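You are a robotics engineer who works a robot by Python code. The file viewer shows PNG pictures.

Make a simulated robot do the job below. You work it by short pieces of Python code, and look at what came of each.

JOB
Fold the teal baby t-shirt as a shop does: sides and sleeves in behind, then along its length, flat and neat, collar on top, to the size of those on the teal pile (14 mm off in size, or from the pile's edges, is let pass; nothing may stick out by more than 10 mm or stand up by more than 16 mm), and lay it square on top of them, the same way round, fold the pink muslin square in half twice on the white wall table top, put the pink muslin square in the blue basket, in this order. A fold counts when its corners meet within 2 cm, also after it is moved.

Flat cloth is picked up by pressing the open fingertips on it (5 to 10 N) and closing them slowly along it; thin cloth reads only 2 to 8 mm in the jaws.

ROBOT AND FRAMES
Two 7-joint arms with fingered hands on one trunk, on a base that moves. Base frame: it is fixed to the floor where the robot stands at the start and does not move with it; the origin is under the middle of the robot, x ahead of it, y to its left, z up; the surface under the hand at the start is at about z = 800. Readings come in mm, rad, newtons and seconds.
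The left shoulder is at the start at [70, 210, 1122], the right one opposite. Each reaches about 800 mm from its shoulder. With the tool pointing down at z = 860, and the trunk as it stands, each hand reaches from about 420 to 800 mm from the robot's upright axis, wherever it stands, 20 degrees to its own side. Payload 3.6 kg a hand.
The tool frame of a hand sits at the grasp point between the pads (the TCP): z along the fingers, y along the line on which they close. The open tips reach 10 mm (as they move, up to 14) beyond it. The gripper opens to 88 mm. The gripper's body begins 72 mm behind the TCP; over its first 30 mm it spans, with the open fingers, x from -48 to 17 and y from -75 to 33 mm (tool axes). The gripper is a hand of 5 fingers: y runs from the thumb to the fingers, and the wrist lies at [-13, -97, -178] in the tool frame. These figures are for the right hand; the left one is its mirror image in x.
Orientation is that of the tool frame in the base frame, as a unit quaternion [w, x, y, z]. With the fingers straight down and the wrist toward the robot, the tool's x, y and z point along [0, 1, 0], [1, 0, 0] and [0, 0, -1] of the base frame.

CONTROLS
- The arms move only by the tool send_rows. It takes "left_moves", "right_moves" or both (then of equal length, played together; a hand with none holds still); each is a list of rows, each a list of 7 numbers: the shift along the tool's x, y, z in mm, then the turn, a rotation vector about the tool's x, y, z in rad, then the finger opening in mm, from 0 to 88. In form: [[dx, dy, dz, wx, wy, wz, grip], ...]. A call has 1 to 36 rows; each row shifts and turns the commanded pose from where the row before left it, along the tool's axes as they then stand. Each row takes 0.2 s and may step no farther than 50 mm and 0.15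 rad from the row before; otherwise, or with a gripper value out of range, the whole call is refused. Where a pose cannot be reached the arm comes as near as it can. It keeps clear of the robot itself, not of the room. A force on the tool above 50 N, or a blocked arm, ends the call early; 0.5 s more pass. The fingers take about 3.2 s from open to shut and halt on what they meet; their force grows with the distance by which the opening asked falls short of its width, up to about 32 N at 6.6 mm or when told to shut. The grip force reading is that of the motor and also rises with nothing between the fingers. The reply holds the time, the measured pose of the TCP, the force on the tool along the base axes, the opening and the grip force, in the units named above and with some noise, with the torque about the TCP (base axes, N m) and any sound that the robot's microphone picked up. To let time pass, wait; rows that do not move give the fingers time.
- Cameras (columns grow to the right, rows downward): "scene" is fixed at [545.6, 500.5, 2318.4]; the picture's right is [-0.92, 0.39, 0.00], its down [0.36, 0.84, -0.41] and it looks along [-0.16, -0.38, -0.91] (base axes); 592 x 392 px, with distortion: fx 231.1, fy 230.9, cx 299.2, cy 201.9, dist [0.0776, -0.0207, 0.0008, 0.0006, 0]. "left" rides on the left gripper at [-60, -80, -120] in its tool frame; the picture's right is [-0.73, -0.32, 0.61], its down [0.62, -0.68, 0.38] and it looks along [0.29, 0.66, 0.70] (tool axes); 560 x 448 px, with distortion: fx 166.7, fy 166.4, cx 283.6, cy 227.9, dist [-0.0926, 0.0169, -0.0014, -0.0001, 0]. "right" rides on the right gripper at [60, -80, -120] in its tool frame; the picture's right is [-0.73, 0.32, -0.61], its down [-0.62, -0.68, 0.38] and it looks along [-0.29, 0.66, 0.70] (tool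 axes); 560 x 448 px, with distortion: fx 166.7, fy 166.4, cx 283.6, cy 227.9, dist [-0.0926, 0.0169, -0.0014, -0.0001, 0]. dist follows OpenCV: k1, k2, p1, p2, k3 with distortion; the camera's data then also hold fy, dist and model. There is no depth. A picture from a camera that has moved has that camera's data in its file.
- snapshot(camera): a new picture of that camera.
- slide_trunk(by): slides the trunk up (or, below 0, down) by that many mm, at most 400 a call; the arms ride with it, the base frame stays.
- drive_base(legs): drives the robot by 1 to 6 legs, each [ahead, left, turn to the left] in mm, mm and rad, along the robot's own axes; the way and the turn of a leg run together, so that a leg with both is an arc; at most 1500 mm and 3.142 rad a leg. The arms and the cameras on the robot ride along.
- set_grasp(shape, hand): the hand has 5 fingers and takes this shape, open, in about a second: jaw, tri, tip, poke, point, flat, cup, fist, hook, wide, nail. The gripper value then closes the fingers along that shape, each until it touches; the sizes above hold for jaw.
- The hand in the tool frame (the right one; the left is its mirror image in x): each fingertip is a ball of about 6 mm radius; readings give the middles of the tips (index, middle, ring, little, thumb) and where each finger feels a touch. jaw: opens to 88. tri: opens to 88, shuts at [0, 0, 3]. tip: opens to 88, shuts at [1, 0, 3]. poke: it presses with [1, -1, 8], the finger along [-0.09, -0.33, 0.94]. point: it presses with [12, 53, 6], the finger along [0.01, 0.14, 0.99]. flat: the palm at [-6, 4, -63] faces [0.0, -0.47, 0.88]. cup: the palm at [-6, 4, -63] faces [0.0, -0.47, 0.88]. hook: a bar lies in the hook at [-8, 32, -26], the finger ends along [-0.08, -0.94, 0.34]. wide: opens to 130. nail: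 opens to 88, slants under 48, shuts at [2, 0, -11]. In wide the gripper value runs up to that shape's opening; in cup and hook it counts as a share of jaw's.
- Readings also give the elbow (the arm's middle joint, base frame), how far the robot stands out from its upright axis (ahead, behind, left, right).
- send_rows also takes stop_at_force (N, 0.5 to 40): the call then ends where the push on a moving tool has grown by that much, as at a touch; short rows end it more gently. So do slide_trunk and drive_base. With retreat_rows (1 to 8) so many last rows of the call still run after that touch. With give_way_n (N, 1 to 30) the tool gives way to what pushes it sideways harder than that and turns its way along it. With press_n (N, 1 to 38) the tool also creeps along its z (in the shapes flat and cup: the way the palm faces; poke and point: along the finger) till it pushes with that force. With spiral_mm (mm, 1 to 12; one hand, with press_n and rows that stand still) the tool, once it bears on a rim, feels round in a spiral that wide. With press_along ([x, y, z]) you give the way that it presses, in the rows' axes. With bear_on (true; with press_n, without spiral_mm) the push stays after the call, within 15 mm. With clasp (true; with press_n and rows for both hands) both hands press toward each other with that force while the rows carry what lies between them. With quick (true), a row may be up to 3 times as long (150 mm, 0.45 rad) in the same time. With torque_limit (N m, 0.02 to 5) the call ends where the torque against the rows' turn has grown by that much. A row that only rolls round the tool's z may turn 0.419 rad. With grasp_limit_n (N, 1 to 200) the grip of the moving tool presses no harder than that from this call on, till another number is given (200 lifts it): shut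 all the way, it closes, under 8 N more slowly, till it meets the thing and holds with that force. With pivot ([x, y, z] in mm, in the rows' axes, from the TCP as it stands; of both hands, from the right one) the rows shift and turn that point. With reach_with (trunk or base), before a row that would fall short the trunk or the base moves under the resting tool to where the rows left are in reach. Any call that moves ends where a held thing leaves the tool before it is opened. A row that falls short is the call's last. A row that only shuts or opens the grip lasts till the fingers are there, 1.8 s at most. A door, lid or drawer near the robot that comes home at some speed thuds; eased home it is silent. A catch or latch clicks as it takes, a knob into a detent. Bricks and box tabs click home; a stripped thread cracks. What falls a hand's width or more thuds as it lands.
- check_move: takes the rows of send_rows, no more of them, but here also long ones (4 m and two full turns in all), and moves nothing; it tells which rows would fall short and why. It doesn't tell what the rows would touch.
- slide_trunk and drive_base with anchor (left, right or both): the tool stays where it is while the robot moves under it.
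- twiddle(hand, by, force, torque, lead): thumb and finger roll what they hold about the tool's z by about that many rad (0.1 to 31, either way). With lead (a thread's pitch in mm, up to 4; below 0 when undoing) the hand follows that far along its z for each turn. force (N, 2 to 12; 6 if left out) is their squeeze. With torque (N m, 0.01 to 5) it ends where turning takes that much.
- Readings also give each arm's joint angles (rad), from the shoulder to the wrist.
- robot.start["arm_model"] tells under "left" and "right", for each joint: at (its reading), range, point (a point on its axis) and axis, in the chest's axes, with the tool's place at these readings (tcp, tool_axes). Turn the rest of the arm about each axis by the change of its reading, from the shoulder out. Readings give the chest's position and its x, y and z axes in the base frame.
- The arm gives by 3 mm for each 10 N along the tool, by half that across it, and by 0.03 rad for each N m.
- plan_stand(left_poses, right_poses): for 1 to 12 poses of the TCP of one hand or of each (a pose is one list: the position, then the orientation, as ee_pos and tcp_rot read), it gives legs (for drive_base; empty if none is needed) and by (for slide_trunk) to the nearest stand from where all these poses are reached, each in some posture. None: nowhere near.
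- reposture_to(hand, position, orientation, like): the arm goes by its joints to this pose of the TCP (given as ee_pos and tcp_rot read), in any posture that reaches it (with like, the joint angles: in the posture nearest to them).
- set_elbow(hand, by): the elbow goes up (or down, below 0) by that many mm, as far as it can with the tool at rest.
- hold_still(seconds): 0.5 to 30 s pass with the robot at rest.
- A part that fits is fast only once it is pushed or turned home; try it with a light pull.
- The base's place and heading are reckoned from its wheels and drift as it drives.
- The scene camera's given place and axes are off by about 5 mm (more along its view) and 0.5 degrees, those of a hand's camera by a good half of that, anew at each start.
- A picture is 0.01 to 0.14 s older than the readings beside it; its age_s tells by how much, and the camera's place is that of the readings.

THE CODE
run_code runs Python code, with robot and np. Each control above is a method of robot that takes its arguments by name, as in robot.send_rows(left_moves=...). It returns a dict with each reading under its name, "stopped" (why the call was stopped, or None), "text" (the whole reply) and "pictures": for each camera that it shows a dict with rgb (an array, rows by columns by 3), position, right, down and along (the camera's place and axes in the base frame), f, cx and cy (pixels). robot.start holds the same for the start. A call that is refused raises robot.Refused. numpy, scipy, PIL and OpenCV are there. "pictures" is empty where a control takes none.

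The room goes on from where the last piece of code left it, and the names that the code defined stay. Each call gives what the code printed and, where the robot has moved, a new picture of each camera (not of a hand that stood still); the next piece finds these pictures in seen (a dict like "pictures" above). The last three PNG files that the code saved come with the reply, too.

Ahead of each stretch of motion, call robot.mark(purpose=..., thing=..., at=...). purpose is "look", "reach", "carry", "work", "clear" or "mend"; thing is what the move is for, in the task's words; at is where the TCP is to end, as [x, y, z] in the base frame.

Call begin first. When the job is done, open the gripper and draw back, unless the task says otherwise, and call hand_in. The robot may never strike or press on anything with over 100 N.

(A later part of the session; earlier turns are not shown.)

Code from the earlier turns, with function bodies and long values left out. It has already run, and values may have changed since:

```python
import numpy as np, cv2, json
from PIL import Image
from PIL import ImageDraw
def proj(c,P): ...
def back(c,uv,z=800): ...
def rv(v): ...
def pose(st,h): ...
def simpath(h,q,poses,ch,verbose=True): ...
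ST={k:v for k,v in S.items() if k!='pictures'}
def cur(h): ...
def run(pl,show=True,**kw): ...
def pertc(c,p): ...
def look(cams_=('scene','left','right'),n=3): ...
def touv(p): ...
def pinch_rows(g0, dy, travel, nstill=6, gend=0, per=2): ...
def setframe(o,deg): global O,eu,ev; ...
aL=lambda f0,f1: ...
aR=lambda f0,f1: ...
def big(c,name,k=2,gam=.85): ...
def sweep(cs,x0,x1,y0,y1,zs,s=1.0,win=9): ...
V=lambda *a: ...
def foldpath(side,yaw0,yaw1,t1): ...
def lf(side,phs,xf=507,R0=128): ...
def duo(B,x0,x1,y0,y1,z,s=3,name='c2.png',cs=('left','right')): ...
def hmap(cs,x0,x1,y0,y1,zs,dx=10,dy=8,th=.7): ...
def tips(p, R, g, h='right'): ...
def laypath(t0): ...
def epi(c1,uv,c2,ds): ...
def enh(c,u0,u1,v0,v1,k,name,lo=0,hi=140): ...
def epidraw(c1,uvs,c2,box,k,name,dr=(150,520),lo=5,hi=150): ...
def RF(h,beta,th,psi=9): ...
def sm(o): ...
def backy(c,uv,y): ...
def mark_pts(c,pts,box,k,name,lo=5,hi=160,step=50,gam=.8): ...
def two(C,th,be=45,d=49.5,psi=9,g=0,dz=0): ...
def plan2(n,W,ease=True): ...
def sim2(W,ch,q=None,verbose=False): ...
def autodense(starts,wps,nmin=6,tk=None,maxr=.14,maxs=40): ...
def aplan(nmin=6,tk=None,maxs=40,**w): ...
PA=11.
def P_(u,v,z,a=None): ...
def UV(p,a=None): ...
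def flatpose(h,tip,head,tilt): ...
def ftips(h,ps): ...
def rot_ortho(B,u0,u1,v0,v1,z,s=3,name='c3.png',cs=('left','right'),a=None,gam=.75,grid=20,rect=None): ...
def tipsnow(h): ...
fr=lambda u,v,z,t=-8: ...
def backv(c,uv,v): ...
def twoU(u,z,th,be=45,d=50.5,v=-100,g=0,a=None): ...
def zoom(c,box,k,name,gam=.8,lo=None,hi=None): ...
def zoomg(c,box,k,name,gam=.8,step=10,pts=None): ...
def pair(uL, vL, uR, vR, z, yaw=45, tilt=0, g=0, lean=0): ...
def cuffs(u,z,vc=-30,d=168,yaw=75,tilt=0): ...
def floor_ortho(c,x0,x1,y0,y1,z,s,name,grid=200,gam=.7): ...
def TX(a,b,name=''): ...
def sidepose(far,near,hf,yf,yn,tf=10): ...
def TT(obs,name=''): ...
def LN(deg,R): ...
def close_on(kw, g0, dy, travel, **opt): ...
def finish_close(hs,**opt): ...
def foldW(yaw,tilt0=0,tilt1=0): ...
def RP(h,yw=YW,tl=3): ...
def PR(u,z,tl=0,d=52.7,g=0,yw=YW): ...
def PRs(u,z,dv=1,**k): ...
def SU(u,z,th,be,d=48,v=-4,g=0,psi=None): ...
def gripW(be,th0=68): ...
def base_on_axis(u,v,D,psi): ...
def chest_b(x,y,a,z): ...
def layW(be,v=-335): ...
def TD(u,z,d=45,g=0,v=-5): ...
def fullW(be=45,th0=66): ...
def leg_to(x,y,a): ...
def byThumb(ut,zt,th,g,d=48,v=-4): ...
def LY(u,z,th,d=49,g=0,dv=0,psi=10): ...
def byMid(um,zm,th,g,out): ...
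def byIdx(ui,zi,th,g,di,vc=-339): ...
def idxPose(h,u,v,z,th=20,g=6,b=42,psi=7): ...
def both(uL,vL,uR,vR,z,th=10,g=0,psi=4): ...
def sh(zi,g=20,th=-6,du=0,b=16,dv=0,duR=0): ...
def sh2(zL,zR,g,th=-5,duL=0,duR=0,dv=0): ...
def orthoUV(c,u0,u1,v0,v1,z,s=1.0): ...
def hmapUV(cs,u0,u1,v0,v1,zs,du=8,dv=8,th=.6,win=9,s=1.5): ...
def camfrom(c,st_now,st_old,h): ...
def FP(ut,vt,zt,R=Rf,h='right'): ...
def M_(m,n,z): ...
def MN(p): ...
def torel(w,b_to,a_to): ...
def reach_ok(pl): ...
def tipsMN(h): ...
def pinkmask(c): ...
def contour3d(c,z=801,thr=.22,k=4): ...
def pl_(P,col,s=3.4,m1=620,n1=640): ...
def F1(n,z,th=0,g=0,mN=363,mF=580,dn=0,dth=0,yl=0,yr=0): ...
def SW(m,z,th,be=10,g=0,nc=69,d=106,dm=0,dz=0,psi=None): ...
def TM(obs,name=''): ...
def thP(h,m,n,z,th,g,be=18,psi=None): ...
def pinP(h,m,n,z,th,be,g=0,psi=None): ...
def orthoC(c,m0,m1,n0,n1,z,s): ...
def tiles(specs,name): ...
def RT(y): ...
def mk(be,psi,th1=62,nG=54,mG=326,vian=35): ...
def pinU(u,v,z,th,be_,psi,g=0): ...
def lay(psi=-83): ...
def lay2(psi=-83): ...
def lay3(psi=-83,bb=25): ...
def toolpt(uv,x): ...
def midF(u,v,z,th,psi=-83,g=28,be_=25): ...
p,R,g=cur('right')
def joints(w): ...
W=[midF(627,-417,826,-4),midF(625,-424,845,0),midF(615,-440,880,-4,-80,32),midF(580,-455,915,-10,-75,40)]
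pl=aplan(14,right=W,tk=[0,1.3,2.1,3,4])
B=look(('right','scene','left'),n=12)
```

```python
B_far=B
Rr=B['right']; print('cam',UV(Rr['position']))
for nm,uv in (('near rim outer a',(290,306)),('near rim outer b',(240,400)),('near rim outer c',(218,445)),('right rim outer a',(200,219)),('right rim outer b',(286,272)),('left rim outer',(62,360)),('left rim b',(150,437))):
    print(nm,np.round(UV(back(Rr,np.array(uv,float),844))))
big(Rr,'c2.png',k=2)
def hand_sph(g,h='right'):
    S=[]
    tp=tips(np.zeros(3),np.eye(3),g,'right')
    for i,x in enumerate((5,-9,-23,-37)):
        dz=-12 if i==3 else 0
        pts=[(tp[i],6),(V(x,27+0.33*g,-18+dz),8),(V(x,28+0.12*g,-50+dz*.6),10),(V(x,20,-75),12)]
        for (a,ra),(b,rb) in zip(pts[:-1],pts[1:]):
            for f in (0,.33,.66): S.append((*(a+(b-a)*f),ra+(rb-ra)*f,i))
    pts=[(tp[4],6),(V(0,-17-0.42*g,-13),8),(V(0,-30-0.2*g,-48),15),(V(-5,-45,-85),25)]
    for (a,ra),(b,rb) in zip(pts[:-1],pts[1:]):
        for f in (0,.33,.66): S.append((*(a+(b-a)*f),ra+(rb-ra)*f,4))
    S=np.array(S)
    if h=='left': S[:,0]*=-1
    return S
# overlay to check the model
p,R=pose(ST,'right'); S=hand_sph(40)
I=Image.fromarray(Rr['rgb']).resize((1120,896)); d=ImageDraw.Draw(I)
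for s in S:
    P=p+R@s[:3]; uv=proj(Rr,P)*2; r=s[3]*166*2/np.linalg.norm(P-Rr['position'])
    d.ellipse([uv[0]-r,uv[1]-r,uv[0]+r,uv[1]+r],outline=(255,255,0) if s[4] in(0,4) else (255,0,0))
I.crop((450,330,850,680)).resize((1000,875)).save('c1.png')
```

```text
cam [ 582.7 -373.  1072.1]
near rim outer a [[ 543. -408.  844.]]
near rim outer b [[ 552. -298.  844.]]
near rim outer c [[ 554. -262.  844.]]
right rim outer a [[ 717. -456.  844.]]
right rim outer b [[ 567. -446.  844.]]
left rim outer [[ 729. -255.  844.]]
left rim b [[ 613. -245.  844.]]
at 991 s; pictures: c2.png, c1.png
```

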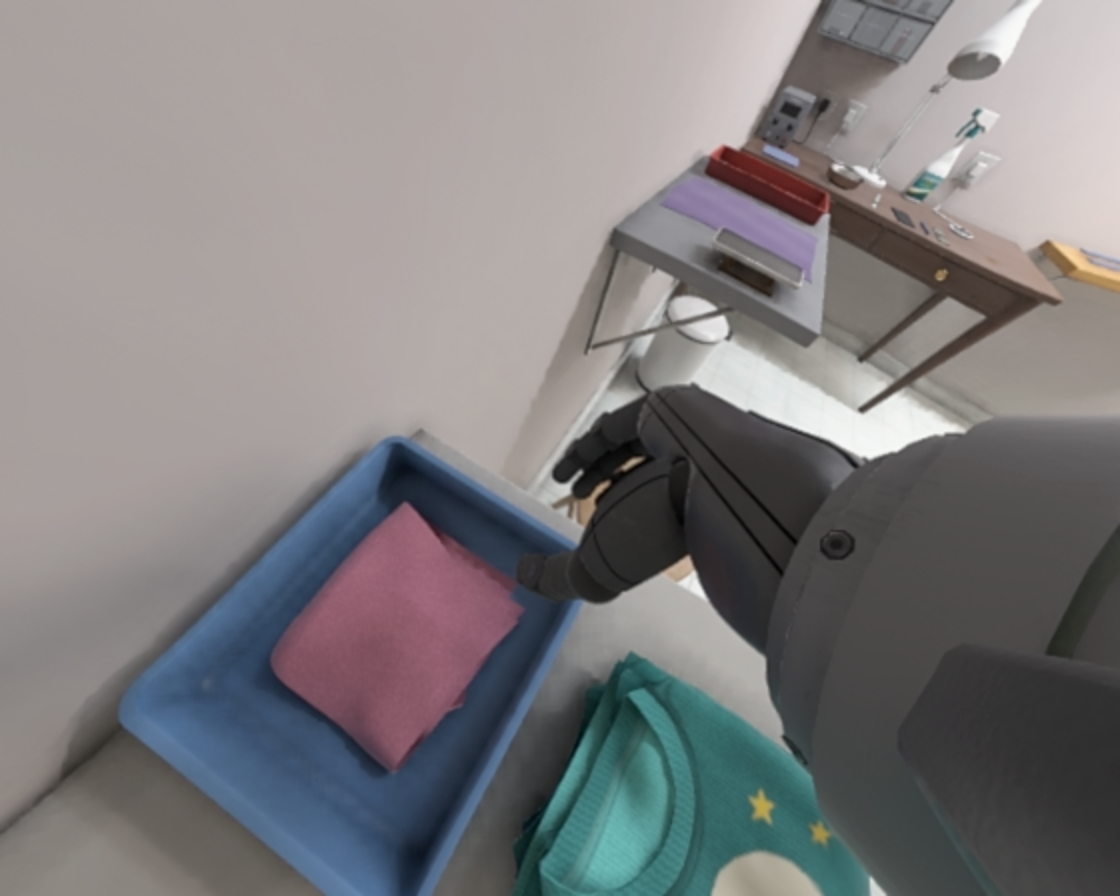

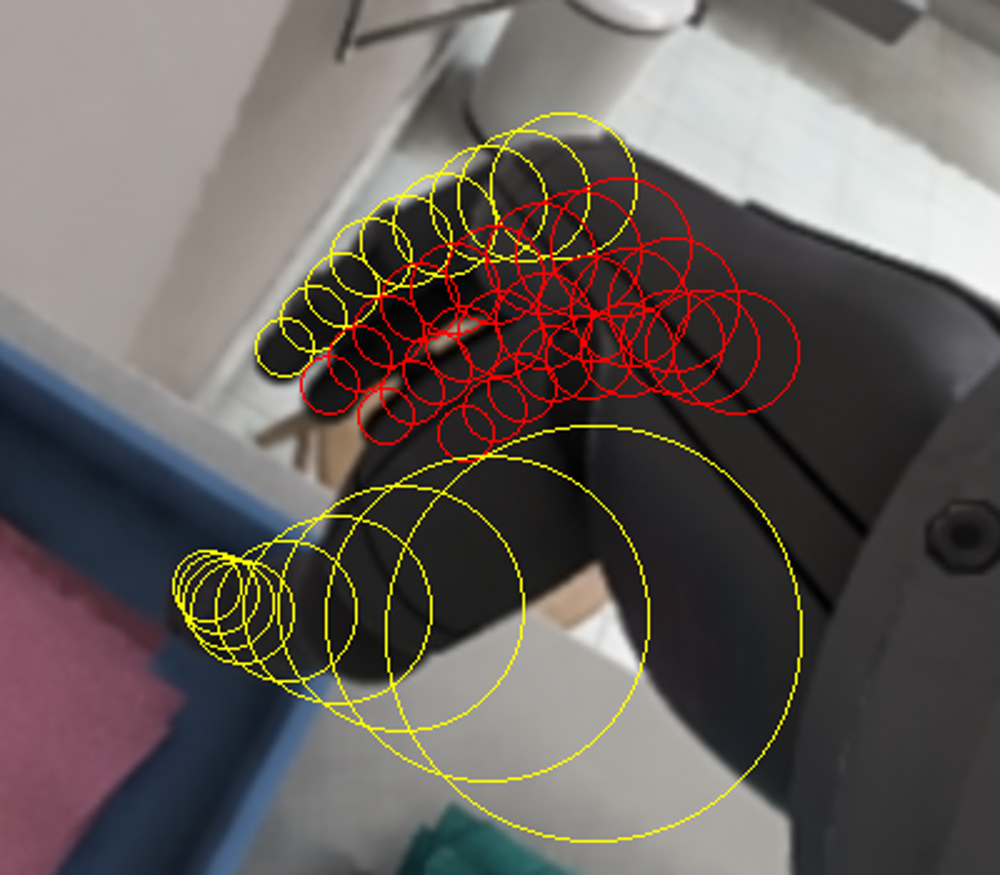

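```python
def clear(p,R,g,fi,h='right'):
    S=hand_sph(g,h); Pw=p+S[:,:3]@R.T; a=np.radians(PA)
    u=Pw[:,0]*np.cos(a)+Pw[:,1]*np.sin(a); v=-Pw[:,0]*np.sin(a)+Pw[:,1]*np.cos(a); z=Pw[:,2]; r=S[:,3]
    tap=np.clip((844-z)/40,0,1)*4
    du=u-(548+0.075*(v+408)+tap); dv=v-(-441-0.067*(u-567)+tap)
    dz=np.maximum(z-844,0)
    cu=np.hypot(np.maximum(du,0),dz)-r; cv=np.hypot(np.maximum(dv,0),dz)-r
    oth=S[:,4]!=fi
    return min(cu.min(),cv.min()),(z-r)[oth].min()-(z-r)[~oth].min()
def fpose(fi,u,v,z,psi,th,be_,g,h='right'):
    R=RF(h,be_,th,psi); t=tips(np.zeros(3),R,g,h)[fi]; return (P_(u,v,z)-t,R,g)
q0=np.array(ST['right_joint angles']); x,y,a=ST['robot x, y, heading']; ch=chest_b(x,y,a,ST['chest position'][2])
res=[]
for fi in (0,4):
  for psi in range(-100,101,10):
    for th in range(-40,41,10):
      for be_ in range(-40,31,10):
        for g in (0,16):
            c1,o1=clear(*fpose(fi,581,-381,812,psi,th,be_,g),fi); c2,_=clear(*fpose(fi,587,-398,812,psi,th,be_,g),fi)
            if min(c1,c2)>4 and o1>5.5: res.append((min(c1,c2),o1,fi,psi,th,be_,g))
print(len(res))
out=[]
for r_ in res:
    c,o,fi,psi,th,be_,g=r_
    p,R,_=fpose(fi,584,-392,812,psi,th,be_,g); wr=p+R@V(-13,-97,-178)
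    sh=np.array(ST['chest position'])+rv([0,0,a])@V(68,-212,0)
    if np.linalg.norm(wr-sh)<605 and psi<=30: out.append((np.linalg.norm(wr-sh),)+r_)
print(len(out))
fin=[]
for o_ in sorted(out,key=lambda t:-t[1])[:160]:
    d_,c,o,fi,psi,th,be_,g=o_
    s=simpath('right',q0,[fpose(fi,581,-381,850,psi,th,be_,g)[:2],fpose(fi,584,-392,812,psi,th,be_,g)[:2]],ch,False)
    if s[1][1]<3: fin.append(o_+(s[0][1],s[1][2]))
for f in fin[:45]: print(np.round(f,2).tolist())
```

```text
86
44
[575.04, 14.39, 6.89, 0.0, 10.0, -40.0, -40.0, 0.0, 0.01, 0.19]
[592.43, 13.15, 6.89, 0.0, 0.0, -40.0, -40.0, 0.0, 0.01, 0.14]
[557.92, 12.59, 6.89, 0.0, 20.0, -40.0, -40.0, 0.0, 0.0, 0.23]
[587.7, 11.64, 6.54, 0.0, -40.0, -10.0, -40.0, 0.0, 4.93, 0.06]
[579.34, 11.55, 7.36, 0.0, -10.0, -30.0, -40.0, 0.0, 0.01, 0.15]
[562.19, 11.01, 7.36, 0.0, 0.0, -30.0, -40.0, 0.0, 0.01, 0.2]
[569.67, 10.65, 7.98, 0.0, -20.0, -20.0, -40.0, 0.0, 0.02, 0.13]
[541.65, 10.49, 6.89, 0.0, 30.0, -40.0, -40.0, 0.0, 0.0, 0.28]
[555.9, 10.24, 5.75, 0.0, 10.0, -30.0, -30.0, 0.0, 0.0, 0.27]
[566.72, 9.95, 6.54, 0.0, -30.0, -10.0, -40.0, 0.0, 1.21, 0.09]
[544.68, 8.79, 5.75, 0.0, 20.0, -30.0, -30.0, 0.0, 0.0, 0.32]
[588.32, 8.69, 7.98, 0.0, -30.0, -20.0, -40.0, 0.0, 1.89, 0.09]
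[545.74, 8.57, 7.36, 0.0, 10.0, -30.0, -40.0, 0.0, 0.0, 0.25]
[551.97, 8.51, 6.09, 0.0, -30.0, -10.0, -30.0, 0.0, 0.02, 0.15]
[551.49, 8.25, 7.98, 0.0, -10.0, -20.0, -40.0, 0.0, 0.0, 0.18]
[568.01, 8.08, 5.75, 0.0, 0.0, -30.0, -30.0, 0.0, 0.01, 0.23]
[549.54, 7.74, 6.24, 0.0, -10.0, -20.0, -30.0, 0.0, 0.0, 0.24]
[568.86, 7.73, 6.09, 0.0, -40.0, -10.0, -30.0, 0.0, 0.0, 0.1]
[534.77, 7.71, 5.75, 0.0, 30.0, -30.0, -30.0, 0.0, 0.0, 0.37]
[596.62, 7.16, 7.36, 0.0, -20.0, -30.0, -40.0, 0.0, 0.08, 0.1]
[546.35, 6.61, 6.54, 0.0, -20.0, -10.0, -40.0, 0.0, 0.02, 0.13]
[530.57, 6.36, 7.36, 0.0, 20.0, -30.0, -40.0, 0.0, 0.0, 0.3]
[586.23, 5.88, 6.09, 0.0, -50.0, -10.0, -30.0, 0.0, 4.14, 0.06]
[548.13, 5.74, 6.26, 4.0, -40.0, 20.0, -30.0, 16.0, 6.5, 0.03]
[537.23, 5.52, 6.24, 0.0, 0.0, -20.0, -30.0, 0.0, 0.0, 0.29]
[580.6, 5.24, 5.75, 0.0, -10.0, -30.0, -30.0, 0.0, 0.01, 0.18]
[536.13, 5.17, 6.09, 0.0, -20.0, -10.0, -30.0, 0.0, 0.0, 0.2]
[534.39, 5.14, 7.98, 0.0, 0.0, -20.0, -40.0, 0.0, 0.0, 0.23]
[562.97, 4.88, 6.24, 0.0, -20.0, -20.0, -30.0, 0.0, 0.01, 0.19]
[580.65, 4.84, 6.54, 0.0, -50.0, -10.0, -30.0, 16.0, 3.87, 0.06]
[549.41, 4.83, 5.83, 4.0, -30.0, 20.0, -40.0, 16.0, 7.94, 0.02]
[602.24, 4.68, 6.89, 0.0, -10.0, -40.0, -40.0, 16.0, 3.36, 0.09]
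[517.27, 4.6, 7.36, 0.0, 30.0, -30.0, -40.0, 0.0, 0.0, 0.37]
[585.06, 4.37, 6.89, 0.0, 0.0, -40.0, -40.0, 16.0, 0.02, 0.13]
[571.83, 4.29, 6.26, 4.0, -50.0, 20.0, -30.0, 16.0, 9.88, 0.02]
[567.8, 4.25, 6.89, 0.0, 10.0, -40.0, -40.0, 16.0, 0.01, 0.17]
at 991 s; pictures: none, as the robot has not moved
```

```python
psi_,th_,be_=-24,-14,-34
print(clear(*fpose(0,582,-380,811,psi_,th_,be_,0),0),clear(*fpose(0,586,-397,811,psi_,th_,be_,0),0))
W=[fpose(0,588,-395,885,-38,-13,-18,12),fpose(0,583,-381,850,psi_,th_,be_,0),fpose(0,582,-380,828,psi_,th_,be_,0)]
pl=aplan(16,right=W)
print([round(clear(p,R,g,0)[0]) for p,R,g in pl['right']])
p,R,g=W[-1]; print('cam',np.round(UV(p+R@V(60,-80,-120))),'wrist',np.round(UV(p+R@V(-13,-97,-178))))
if reach_ok(pl):
    robot.mark(purpose='mend',thing='pink muslin square',at=[float(x) for x in fpose(0,586,-397,811,psi_,th_,be_,0)[0]])
    run(pl)
    B=look(n=6)
    big(B['right'],'c2.png')
    rot_ortho(B,540,680,-440,-260,806,s=6,name='c3.png',cs=('right',),gam=0.55,grid=10)
```

```text
(np.float64(9.679727594339397), np.float64(7.1149878883901465)) (np.float64(10.313117478200454), np.float64(7.1149878883901465))
[63, 63, 63, 64, 64, 64, 63, 62, 60, 58, 56, 52, 46, 41, 35, 29, 24, 20, 17, 15, 13, 12]
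cam [ 594. -248.  918.] wrist [ 582. -274. 1008.]
t 995.5 stopped None
  left [404.8, 239.3, 880.1] F [2.0, -1.1, 0.2] open 29.2 ff 0.0 elbow [10.0, 502.0, 956.0]
  right [638.5, -261.3, 834.1] F [-0.2, 0.1, -0.4] open 0.0 ff 2.8 elbow [384.0, -252.0, 1153.0]
  err right [-0.5  0.5 -0.6] deg 0.3
at 996 s; pictures: scene, right, c2.png, c3.png
```

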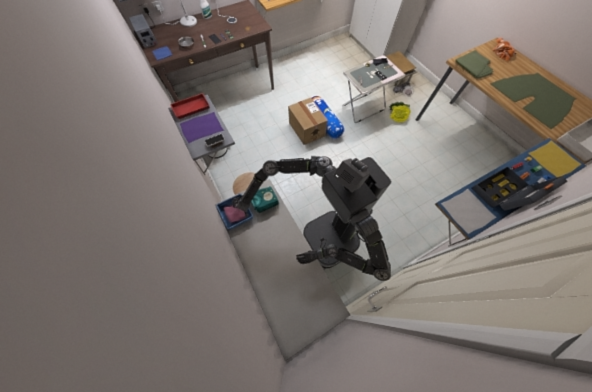

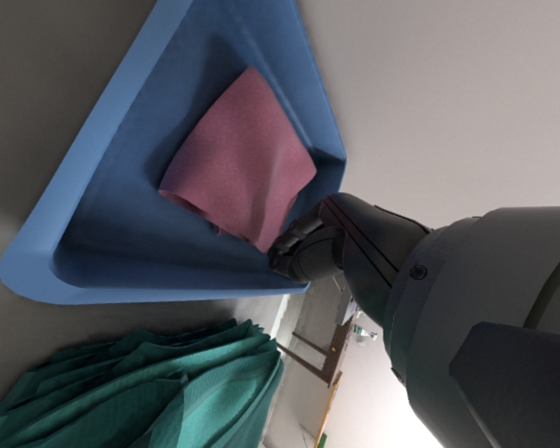

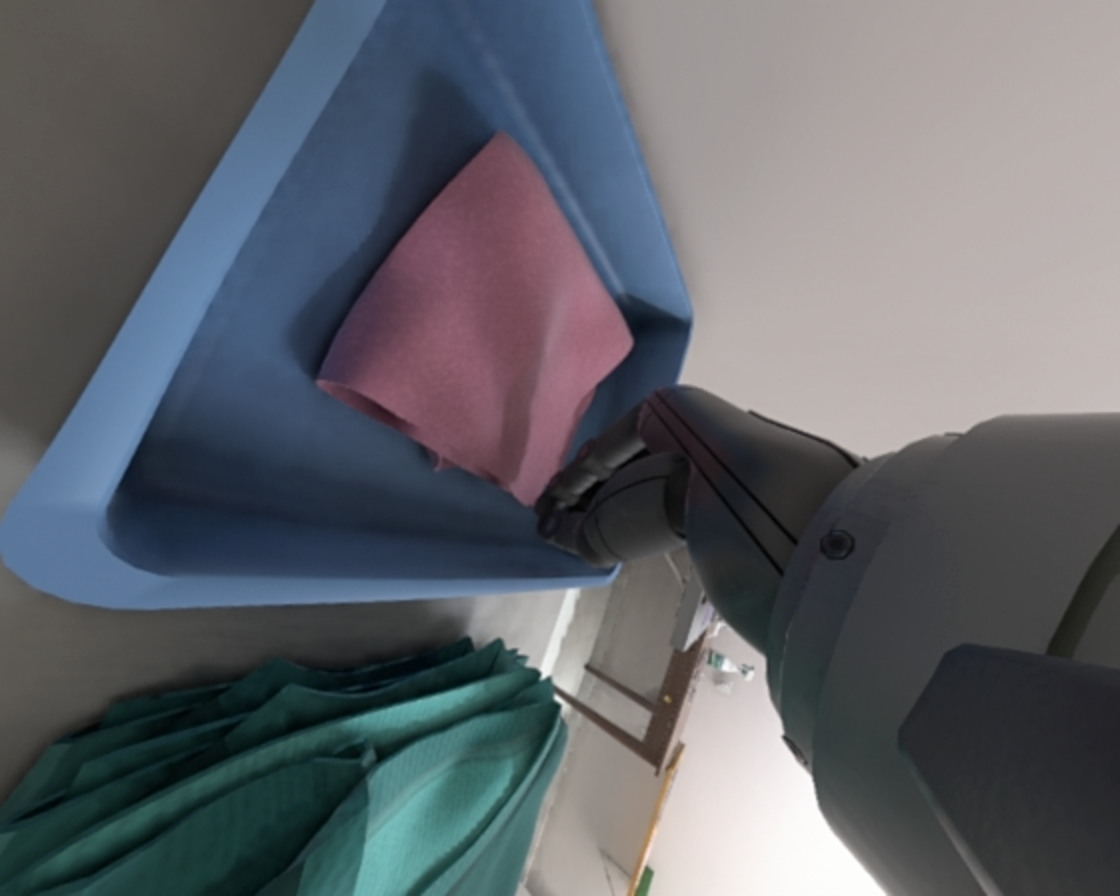

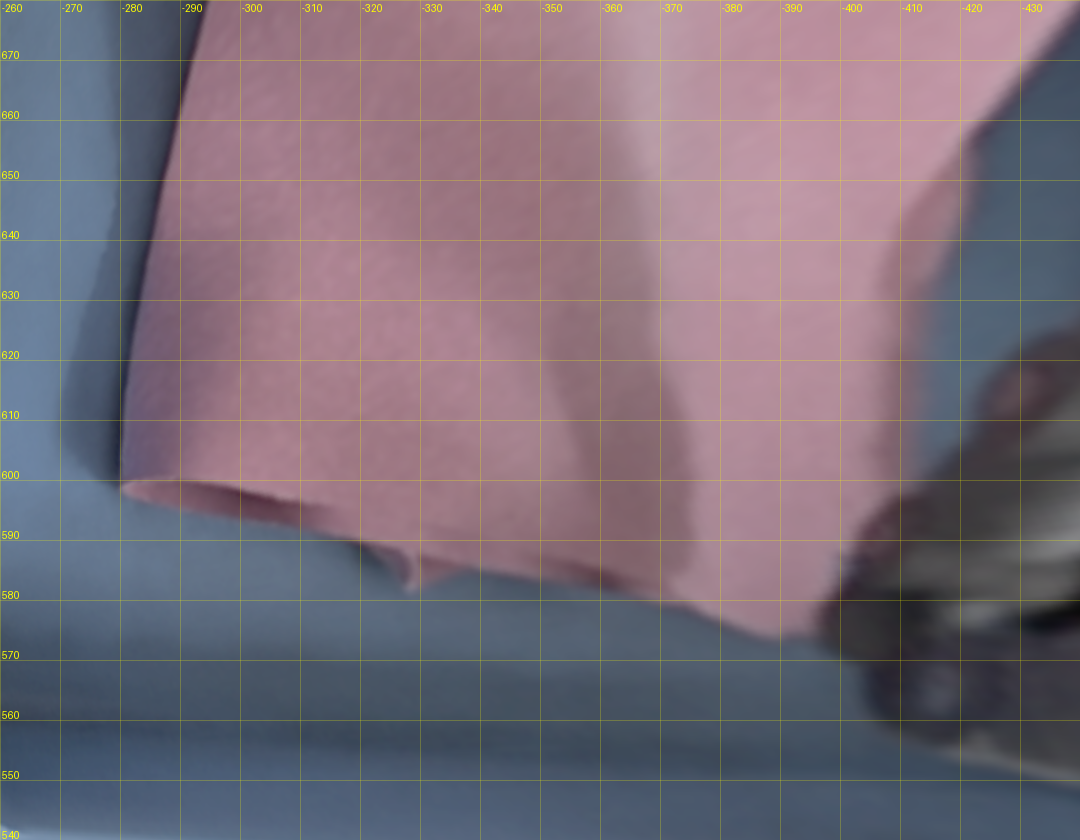

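```python
R2=B['right']; R1=B_far['right']
zoomg(R2,(150,170,300,285),8,'c2.png',gam=0.55)
TT([(R1,(258.5,311)),(R2,(264,252))],'L1 corner')
TT([(R1,(231,352)),(R2,(218.5,235.5))],'kink')
TT([(R1,(196,386.5)),(R2,(158.5,191.5))],'fold1 corner')
TT([(R1,(203,252)),(R2,(316.5,172))],'tube right end')
p,R=pose(ST,'right'); print([np.round(UV(p+R@np.array(x)),1).tolist() for x in ST['right_fingertips']])
```

```text
L1 corner [ 575. -386.  810.] [[0.2, 0.1], [0.1, -0.3]]
kink [ 583. -326.  810.] [[0.6, 0.4], [0.5, -1.2]]
fold1 corner [ 599. -279.  813.] [[1.3, 0.8], [1.3, -3.0]]
tube right end [ 686. -420.  825.] [[1.5, 0.4], [0.8, -1.7]]
[[580.0, -375.8, 826.9], [574.7, -387.5, 836.1], [570.8, -397.1, 845.3], [571.6, -404.8, 860.4], [572.9, -377.3, 833.2]]
at 996 s; pictures: c2.png
```

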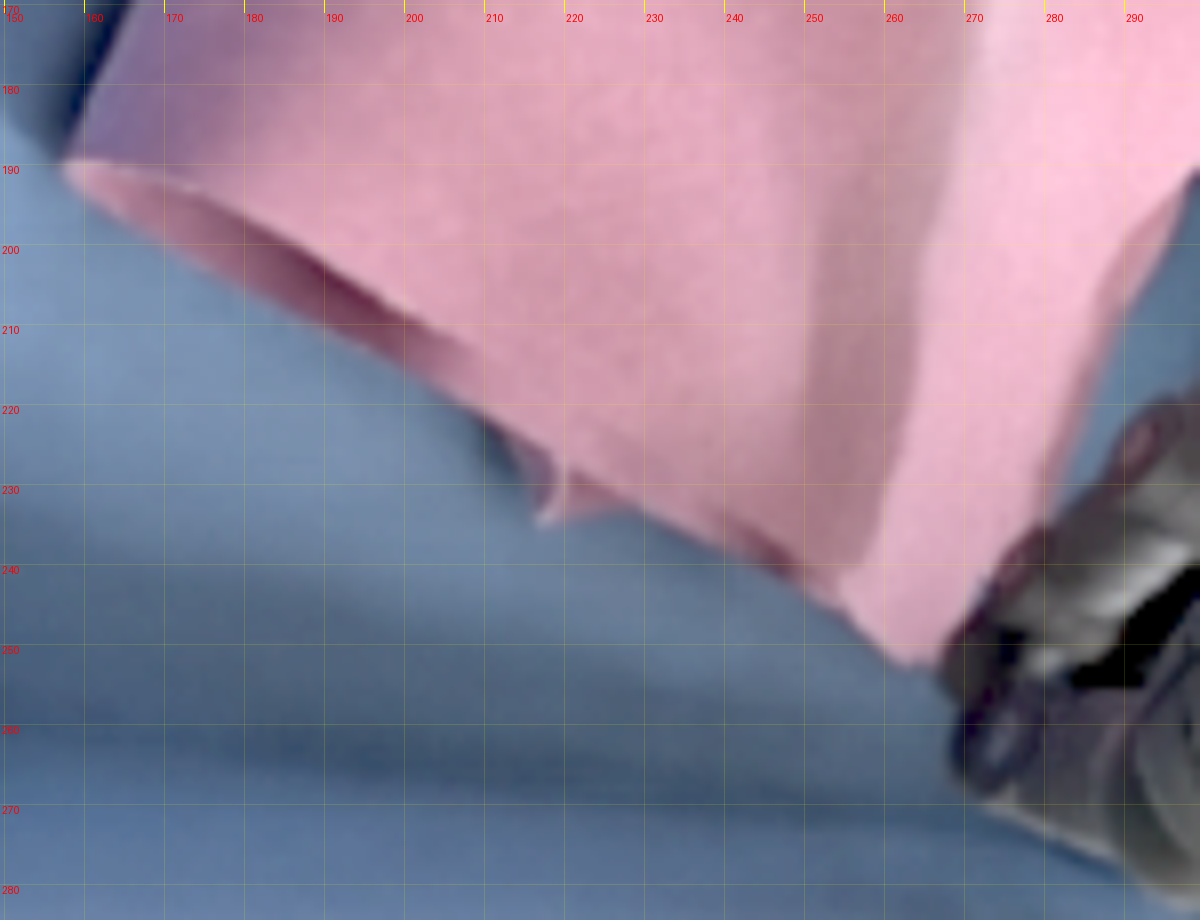

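```python
p,R,g=cur('right')
ti=UV(p+R@np.array(ST['right_fingertips'][0]))
d=P_(582,-381,818)-P_(*ti)
pl={'right':[(p+d*f,R,0) for f in (0.35,0.75,1,1)]}
run(pl)
p,R,g=cur('right'); dn=(R.T@V(0,0,-1)).tolist()
r=run({'right':[(p,R,0)]*6},press_n=3.5,press_along=dn)
print(r['text'][:600])
p,R=pose(ST,'right'); print([np.round(UV(p+R@np.array(x)),1).tolist() for x in ST['right_fingertips']])
B=look(('right',),n=6)
zoomg(B['right'],(130,170,300,295),7,'c2.png',gam=0.55)
rot_ortho(B,540,680,-440,-260,806,s=6,name='c3.png',cs=('right',),gam=0.55,grid=10)
```

```text
t 996.5 stopped None
  left [404.8, 239.3, 880.1] F [2.2, -1.2, 0.3] open 29.2 ff 0.0 elbow [10.0, 502.0, 956.0]
  right [641.3, -266.1, 825.7] F [-0.4, 0.2, 0.4] open 0.0 ff 3.5 elbow [384.0, -249.0, 1146.0]
  err right [-0.2 -0.1  0.5] deg 0.0
t 998.4 stopped None
  left [404.7, 239.3, 880.1] F [2.1, -1.3, 0.2] open 29.2 ff 0.2 elbow [10.0, 502.0, 956.0]
  right [641.4, -266.1, 819.4] F [-0.1, -0.1, 0.8] open 0.0 ff 10.0 elbow [385.0, -247.0, 1141.0]
  err right [ 0.1  0.  -6.3] deg 0.0
t: 998.4
left_ee_pos: [404.7, 239.3, 880.1]
left_tcp_rot: [0.349, 0.662, 0.656, 0.093]
left_contact_force: [2.1, -1.3, 0.2]
left_mean force: [2.02, -1.2, 0.2]
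left_ft_torque: [0.14, 0.15, 0.05]
left_opening: 29.2
left_finger_force: 0.2
left_shape: jaw
left_fingertips: [[-5.9, 20.9, 2.7], [9.0, 20.5, 3.6], [22.8, 21.0, 0.0], [35.9, 23.8, -10.0], [0.2, -20.7, 3.3]]
left_joint angles: [-0.188, 0.846, -0.597, 2.368, -0.55, -0.663, 1.482]
left_elbow: [10.0, 502.0, 956.0]
right_ee_pos: [641.4, -266.1, 819.4]
right_tcp_rot: [0.059, 0.775, 0.549, -0.307]
right_contact_force: [-0.1, -0.1, 0.8]
right_me
[[582.1, -381.5, 812.5], [575.8, -393.4, 822.2], [569.1, -400.4, 832.5], [572.3, -408.7, 846.8], [576.7, -383.5, 819.9]]
at 998 s; pictures: scene, right, c2.png, c3.png
```

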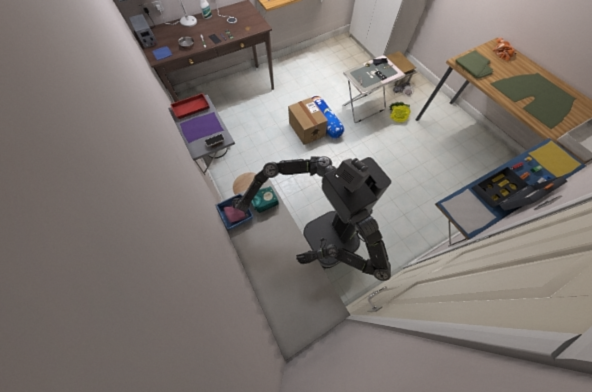

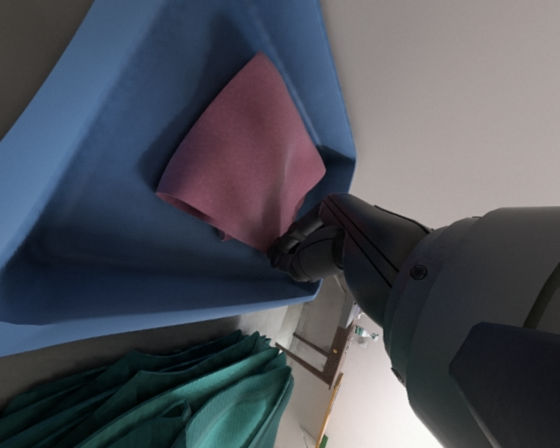

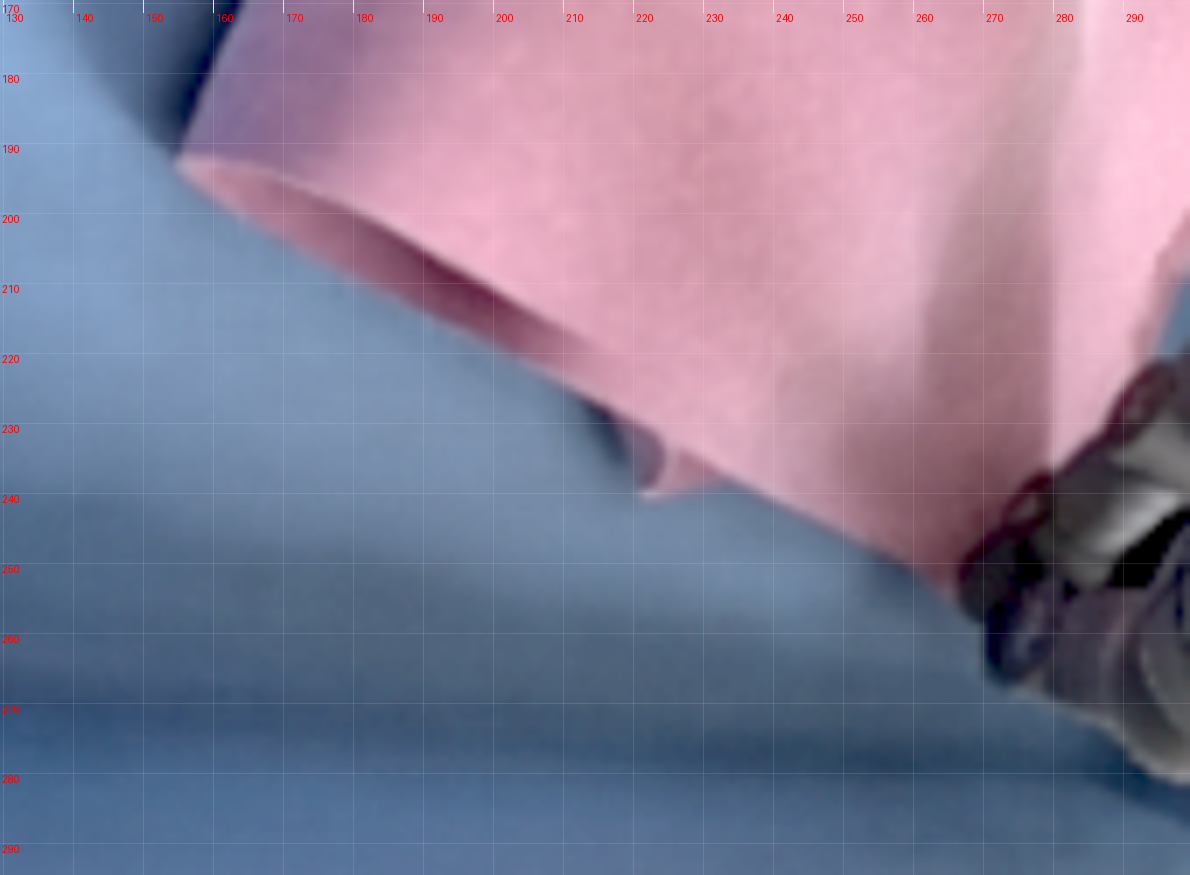

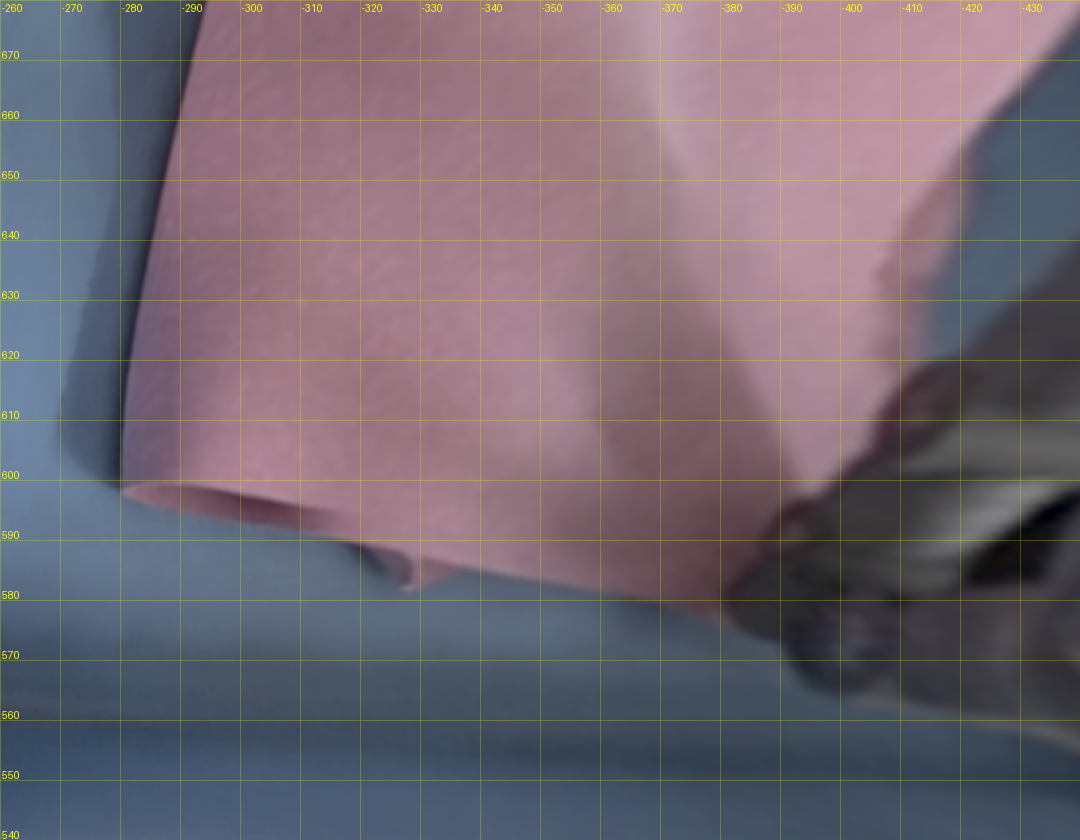

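```python
p,R,g=cur('right'); dn=(R.T@V(0,0,-1)).tolist()
r=run({'right':[(p,R,0)]*5},press_n=3.5,press_along=dn)
print(ST.get('right_mean force'))
p,R=pose(ST,'right'); print([np.round(UV(p+R@np.array(x)),1).tolist() for x in ST['right_fingertips']])
if ST['right_contact_force'][2]>2.3:
    d=P_(4,-16,0)
    r=run({'right':[(p+d*f,R,0) for f in (0.08,0.22,0.38,0.54,0.7,0.85,0.95,1,1)]},press_n=3.5,press_along=dn)
    p,R=pose(ST,'right'); print([np.round(UV(p+R@np.array(x)),1).tolist() for x in ST['right_fingertips']])
B=look(('right',),n=6)
zoomg(B['right'],(110,150,310,295),6,'c2.png',gam=0.55)
rot_ortho(B,540,680,-440,-260,806,s=6,name='c3.png',cs=('right',),gam=0.55,grid=10)
```

```text
t 999.5 stopped None
  left [404.6, 239.6, 880.1] F [2.1, -1.0, 0.1] open 29.2 ff 0.1 elbow [10.0, 502.0, 956.0]
  right [641.7, -265.8, 817.7] F [0.3, 0.4, 3.6] open 0.0 ff 10.3 elbow [385.0, -246.0, 1139.0]
  err right [ 0.3  0.3 -1.7] deg 0.2
[0.19, 0.11, 1.53]
[[581.4, -382.7, 811.8], [576.2, -393.1, 820.5], [568.4, -399.8, 830.8], [572.6, -408.5, 845.2], [576.4, -384.0, 818.2]]
t 1001.5 stopped None
  left [404.6, 239.6, 880.2] F [2.1, -1.3, 0.3] open 29.2 ff 0.0 elbow [10.0, 502.0, 956.0]
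  right [648.3, -280.0, 817.4] F [-0.5, 1.6, 3.6] open 0.0 ff 10.0 elbow [385.0, -246.0, 1135.0]
  err right [-0.4  0.7 -0.3] deg 0.2
[[584.7, -396.9, 812.3], [579.9, -408.3, 820.2], [572.2, -414.9, 830.5], [576.3, -423.6, 844.9], [580.1, -399.2, 817.9]]
at 1002 s; pictures: scene, right, c2.png, c3.png
```

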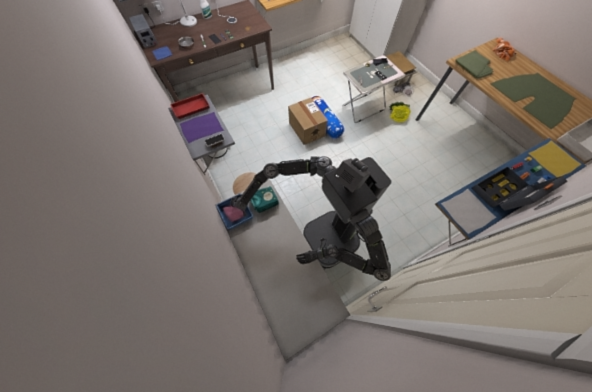

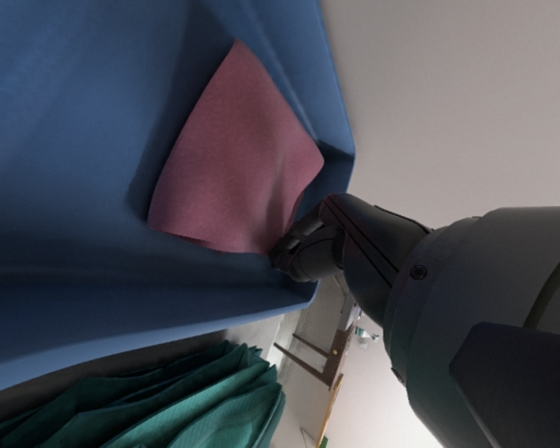

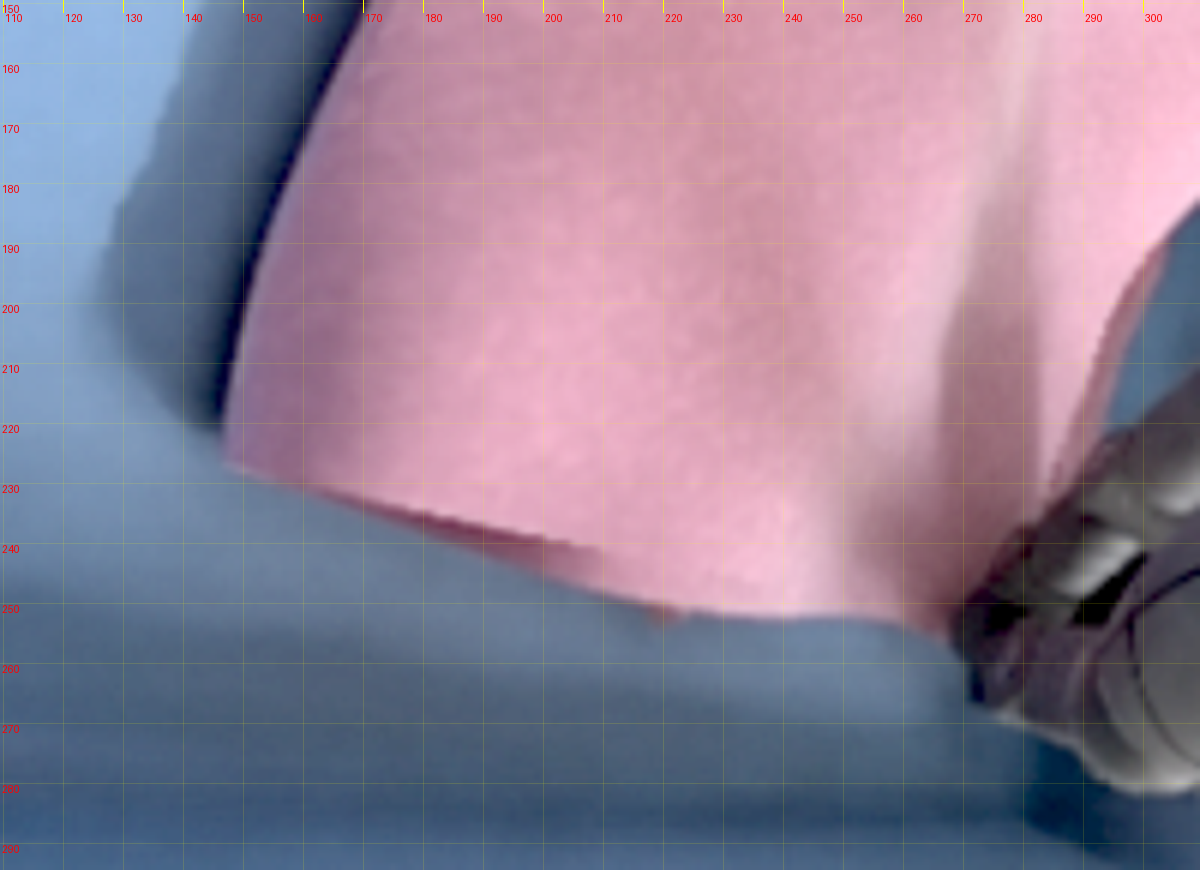

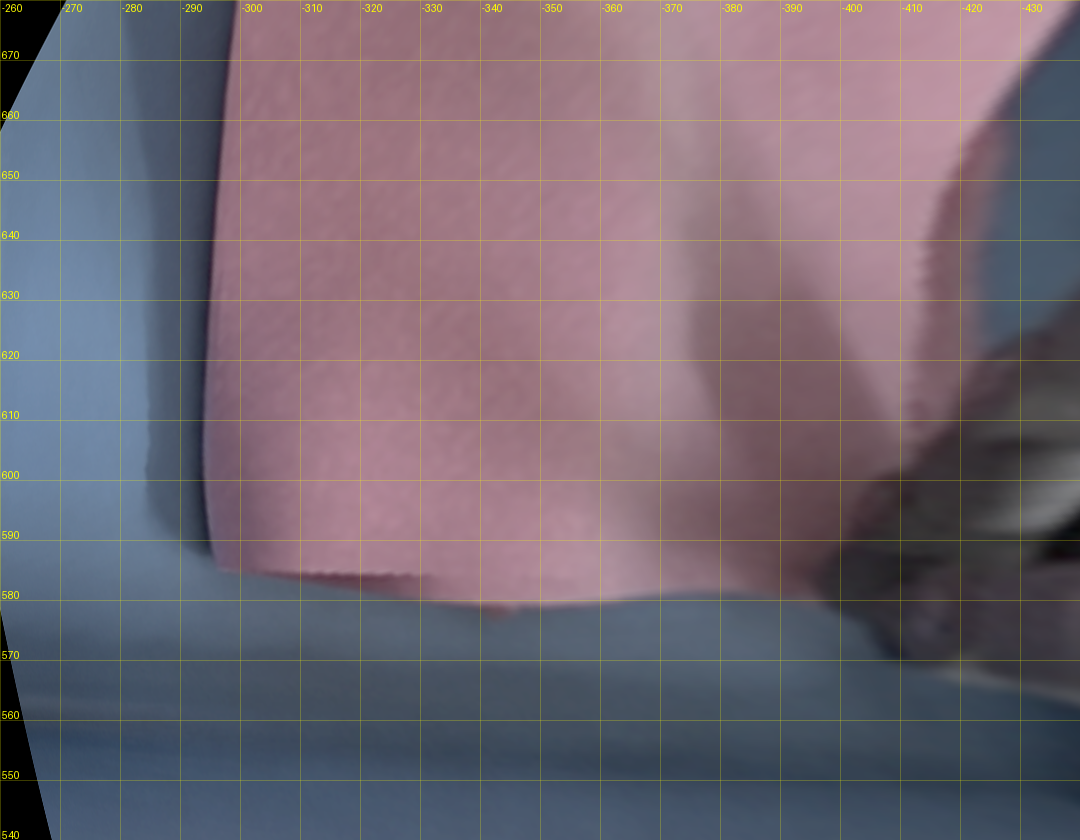

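```python
p,R,g=cur('right')
W=[(p+V(0,0,20),R,0),(p+P_(-4,-22,62),R,10)]
pl=aplan(7,right=W)
print([round(clear(p_,R_,g_,0)[0]) for p_,R_,g_ in pl['right']])
if reach_ok(pl):
    run(pl)
    B=look(n=10)
    big(B['right'],'c2.png')
    rot_ortho(B,550,730,-450,-270,806,s=6,name='c3.png',cs=('right',),gam=0.6,grid=10)
    print(UV(B['right']['position']))
```

```text
[9, 12, 17, 22, 25, 26, 27]
t 1003.3 stopped None
  left [404.8, 239.1, 880.2] F [1.8, -1.2, 0.1] open 29.2 ff 0.1 elbow [10.0, 502.0, 956.0]
  right [648.3, -303.4, 878.1] F [-0.3, 0.0, -0.2] open 11.2 ff 0.1 elbow [373.0, -276.0, 1170.0]
  err right [-0.3 -1.  -1.3] deg 0.2
[ 593.5 -291.3  962.6]
at 1003 s; pictures: scene, right, c2.png, c3.png
```

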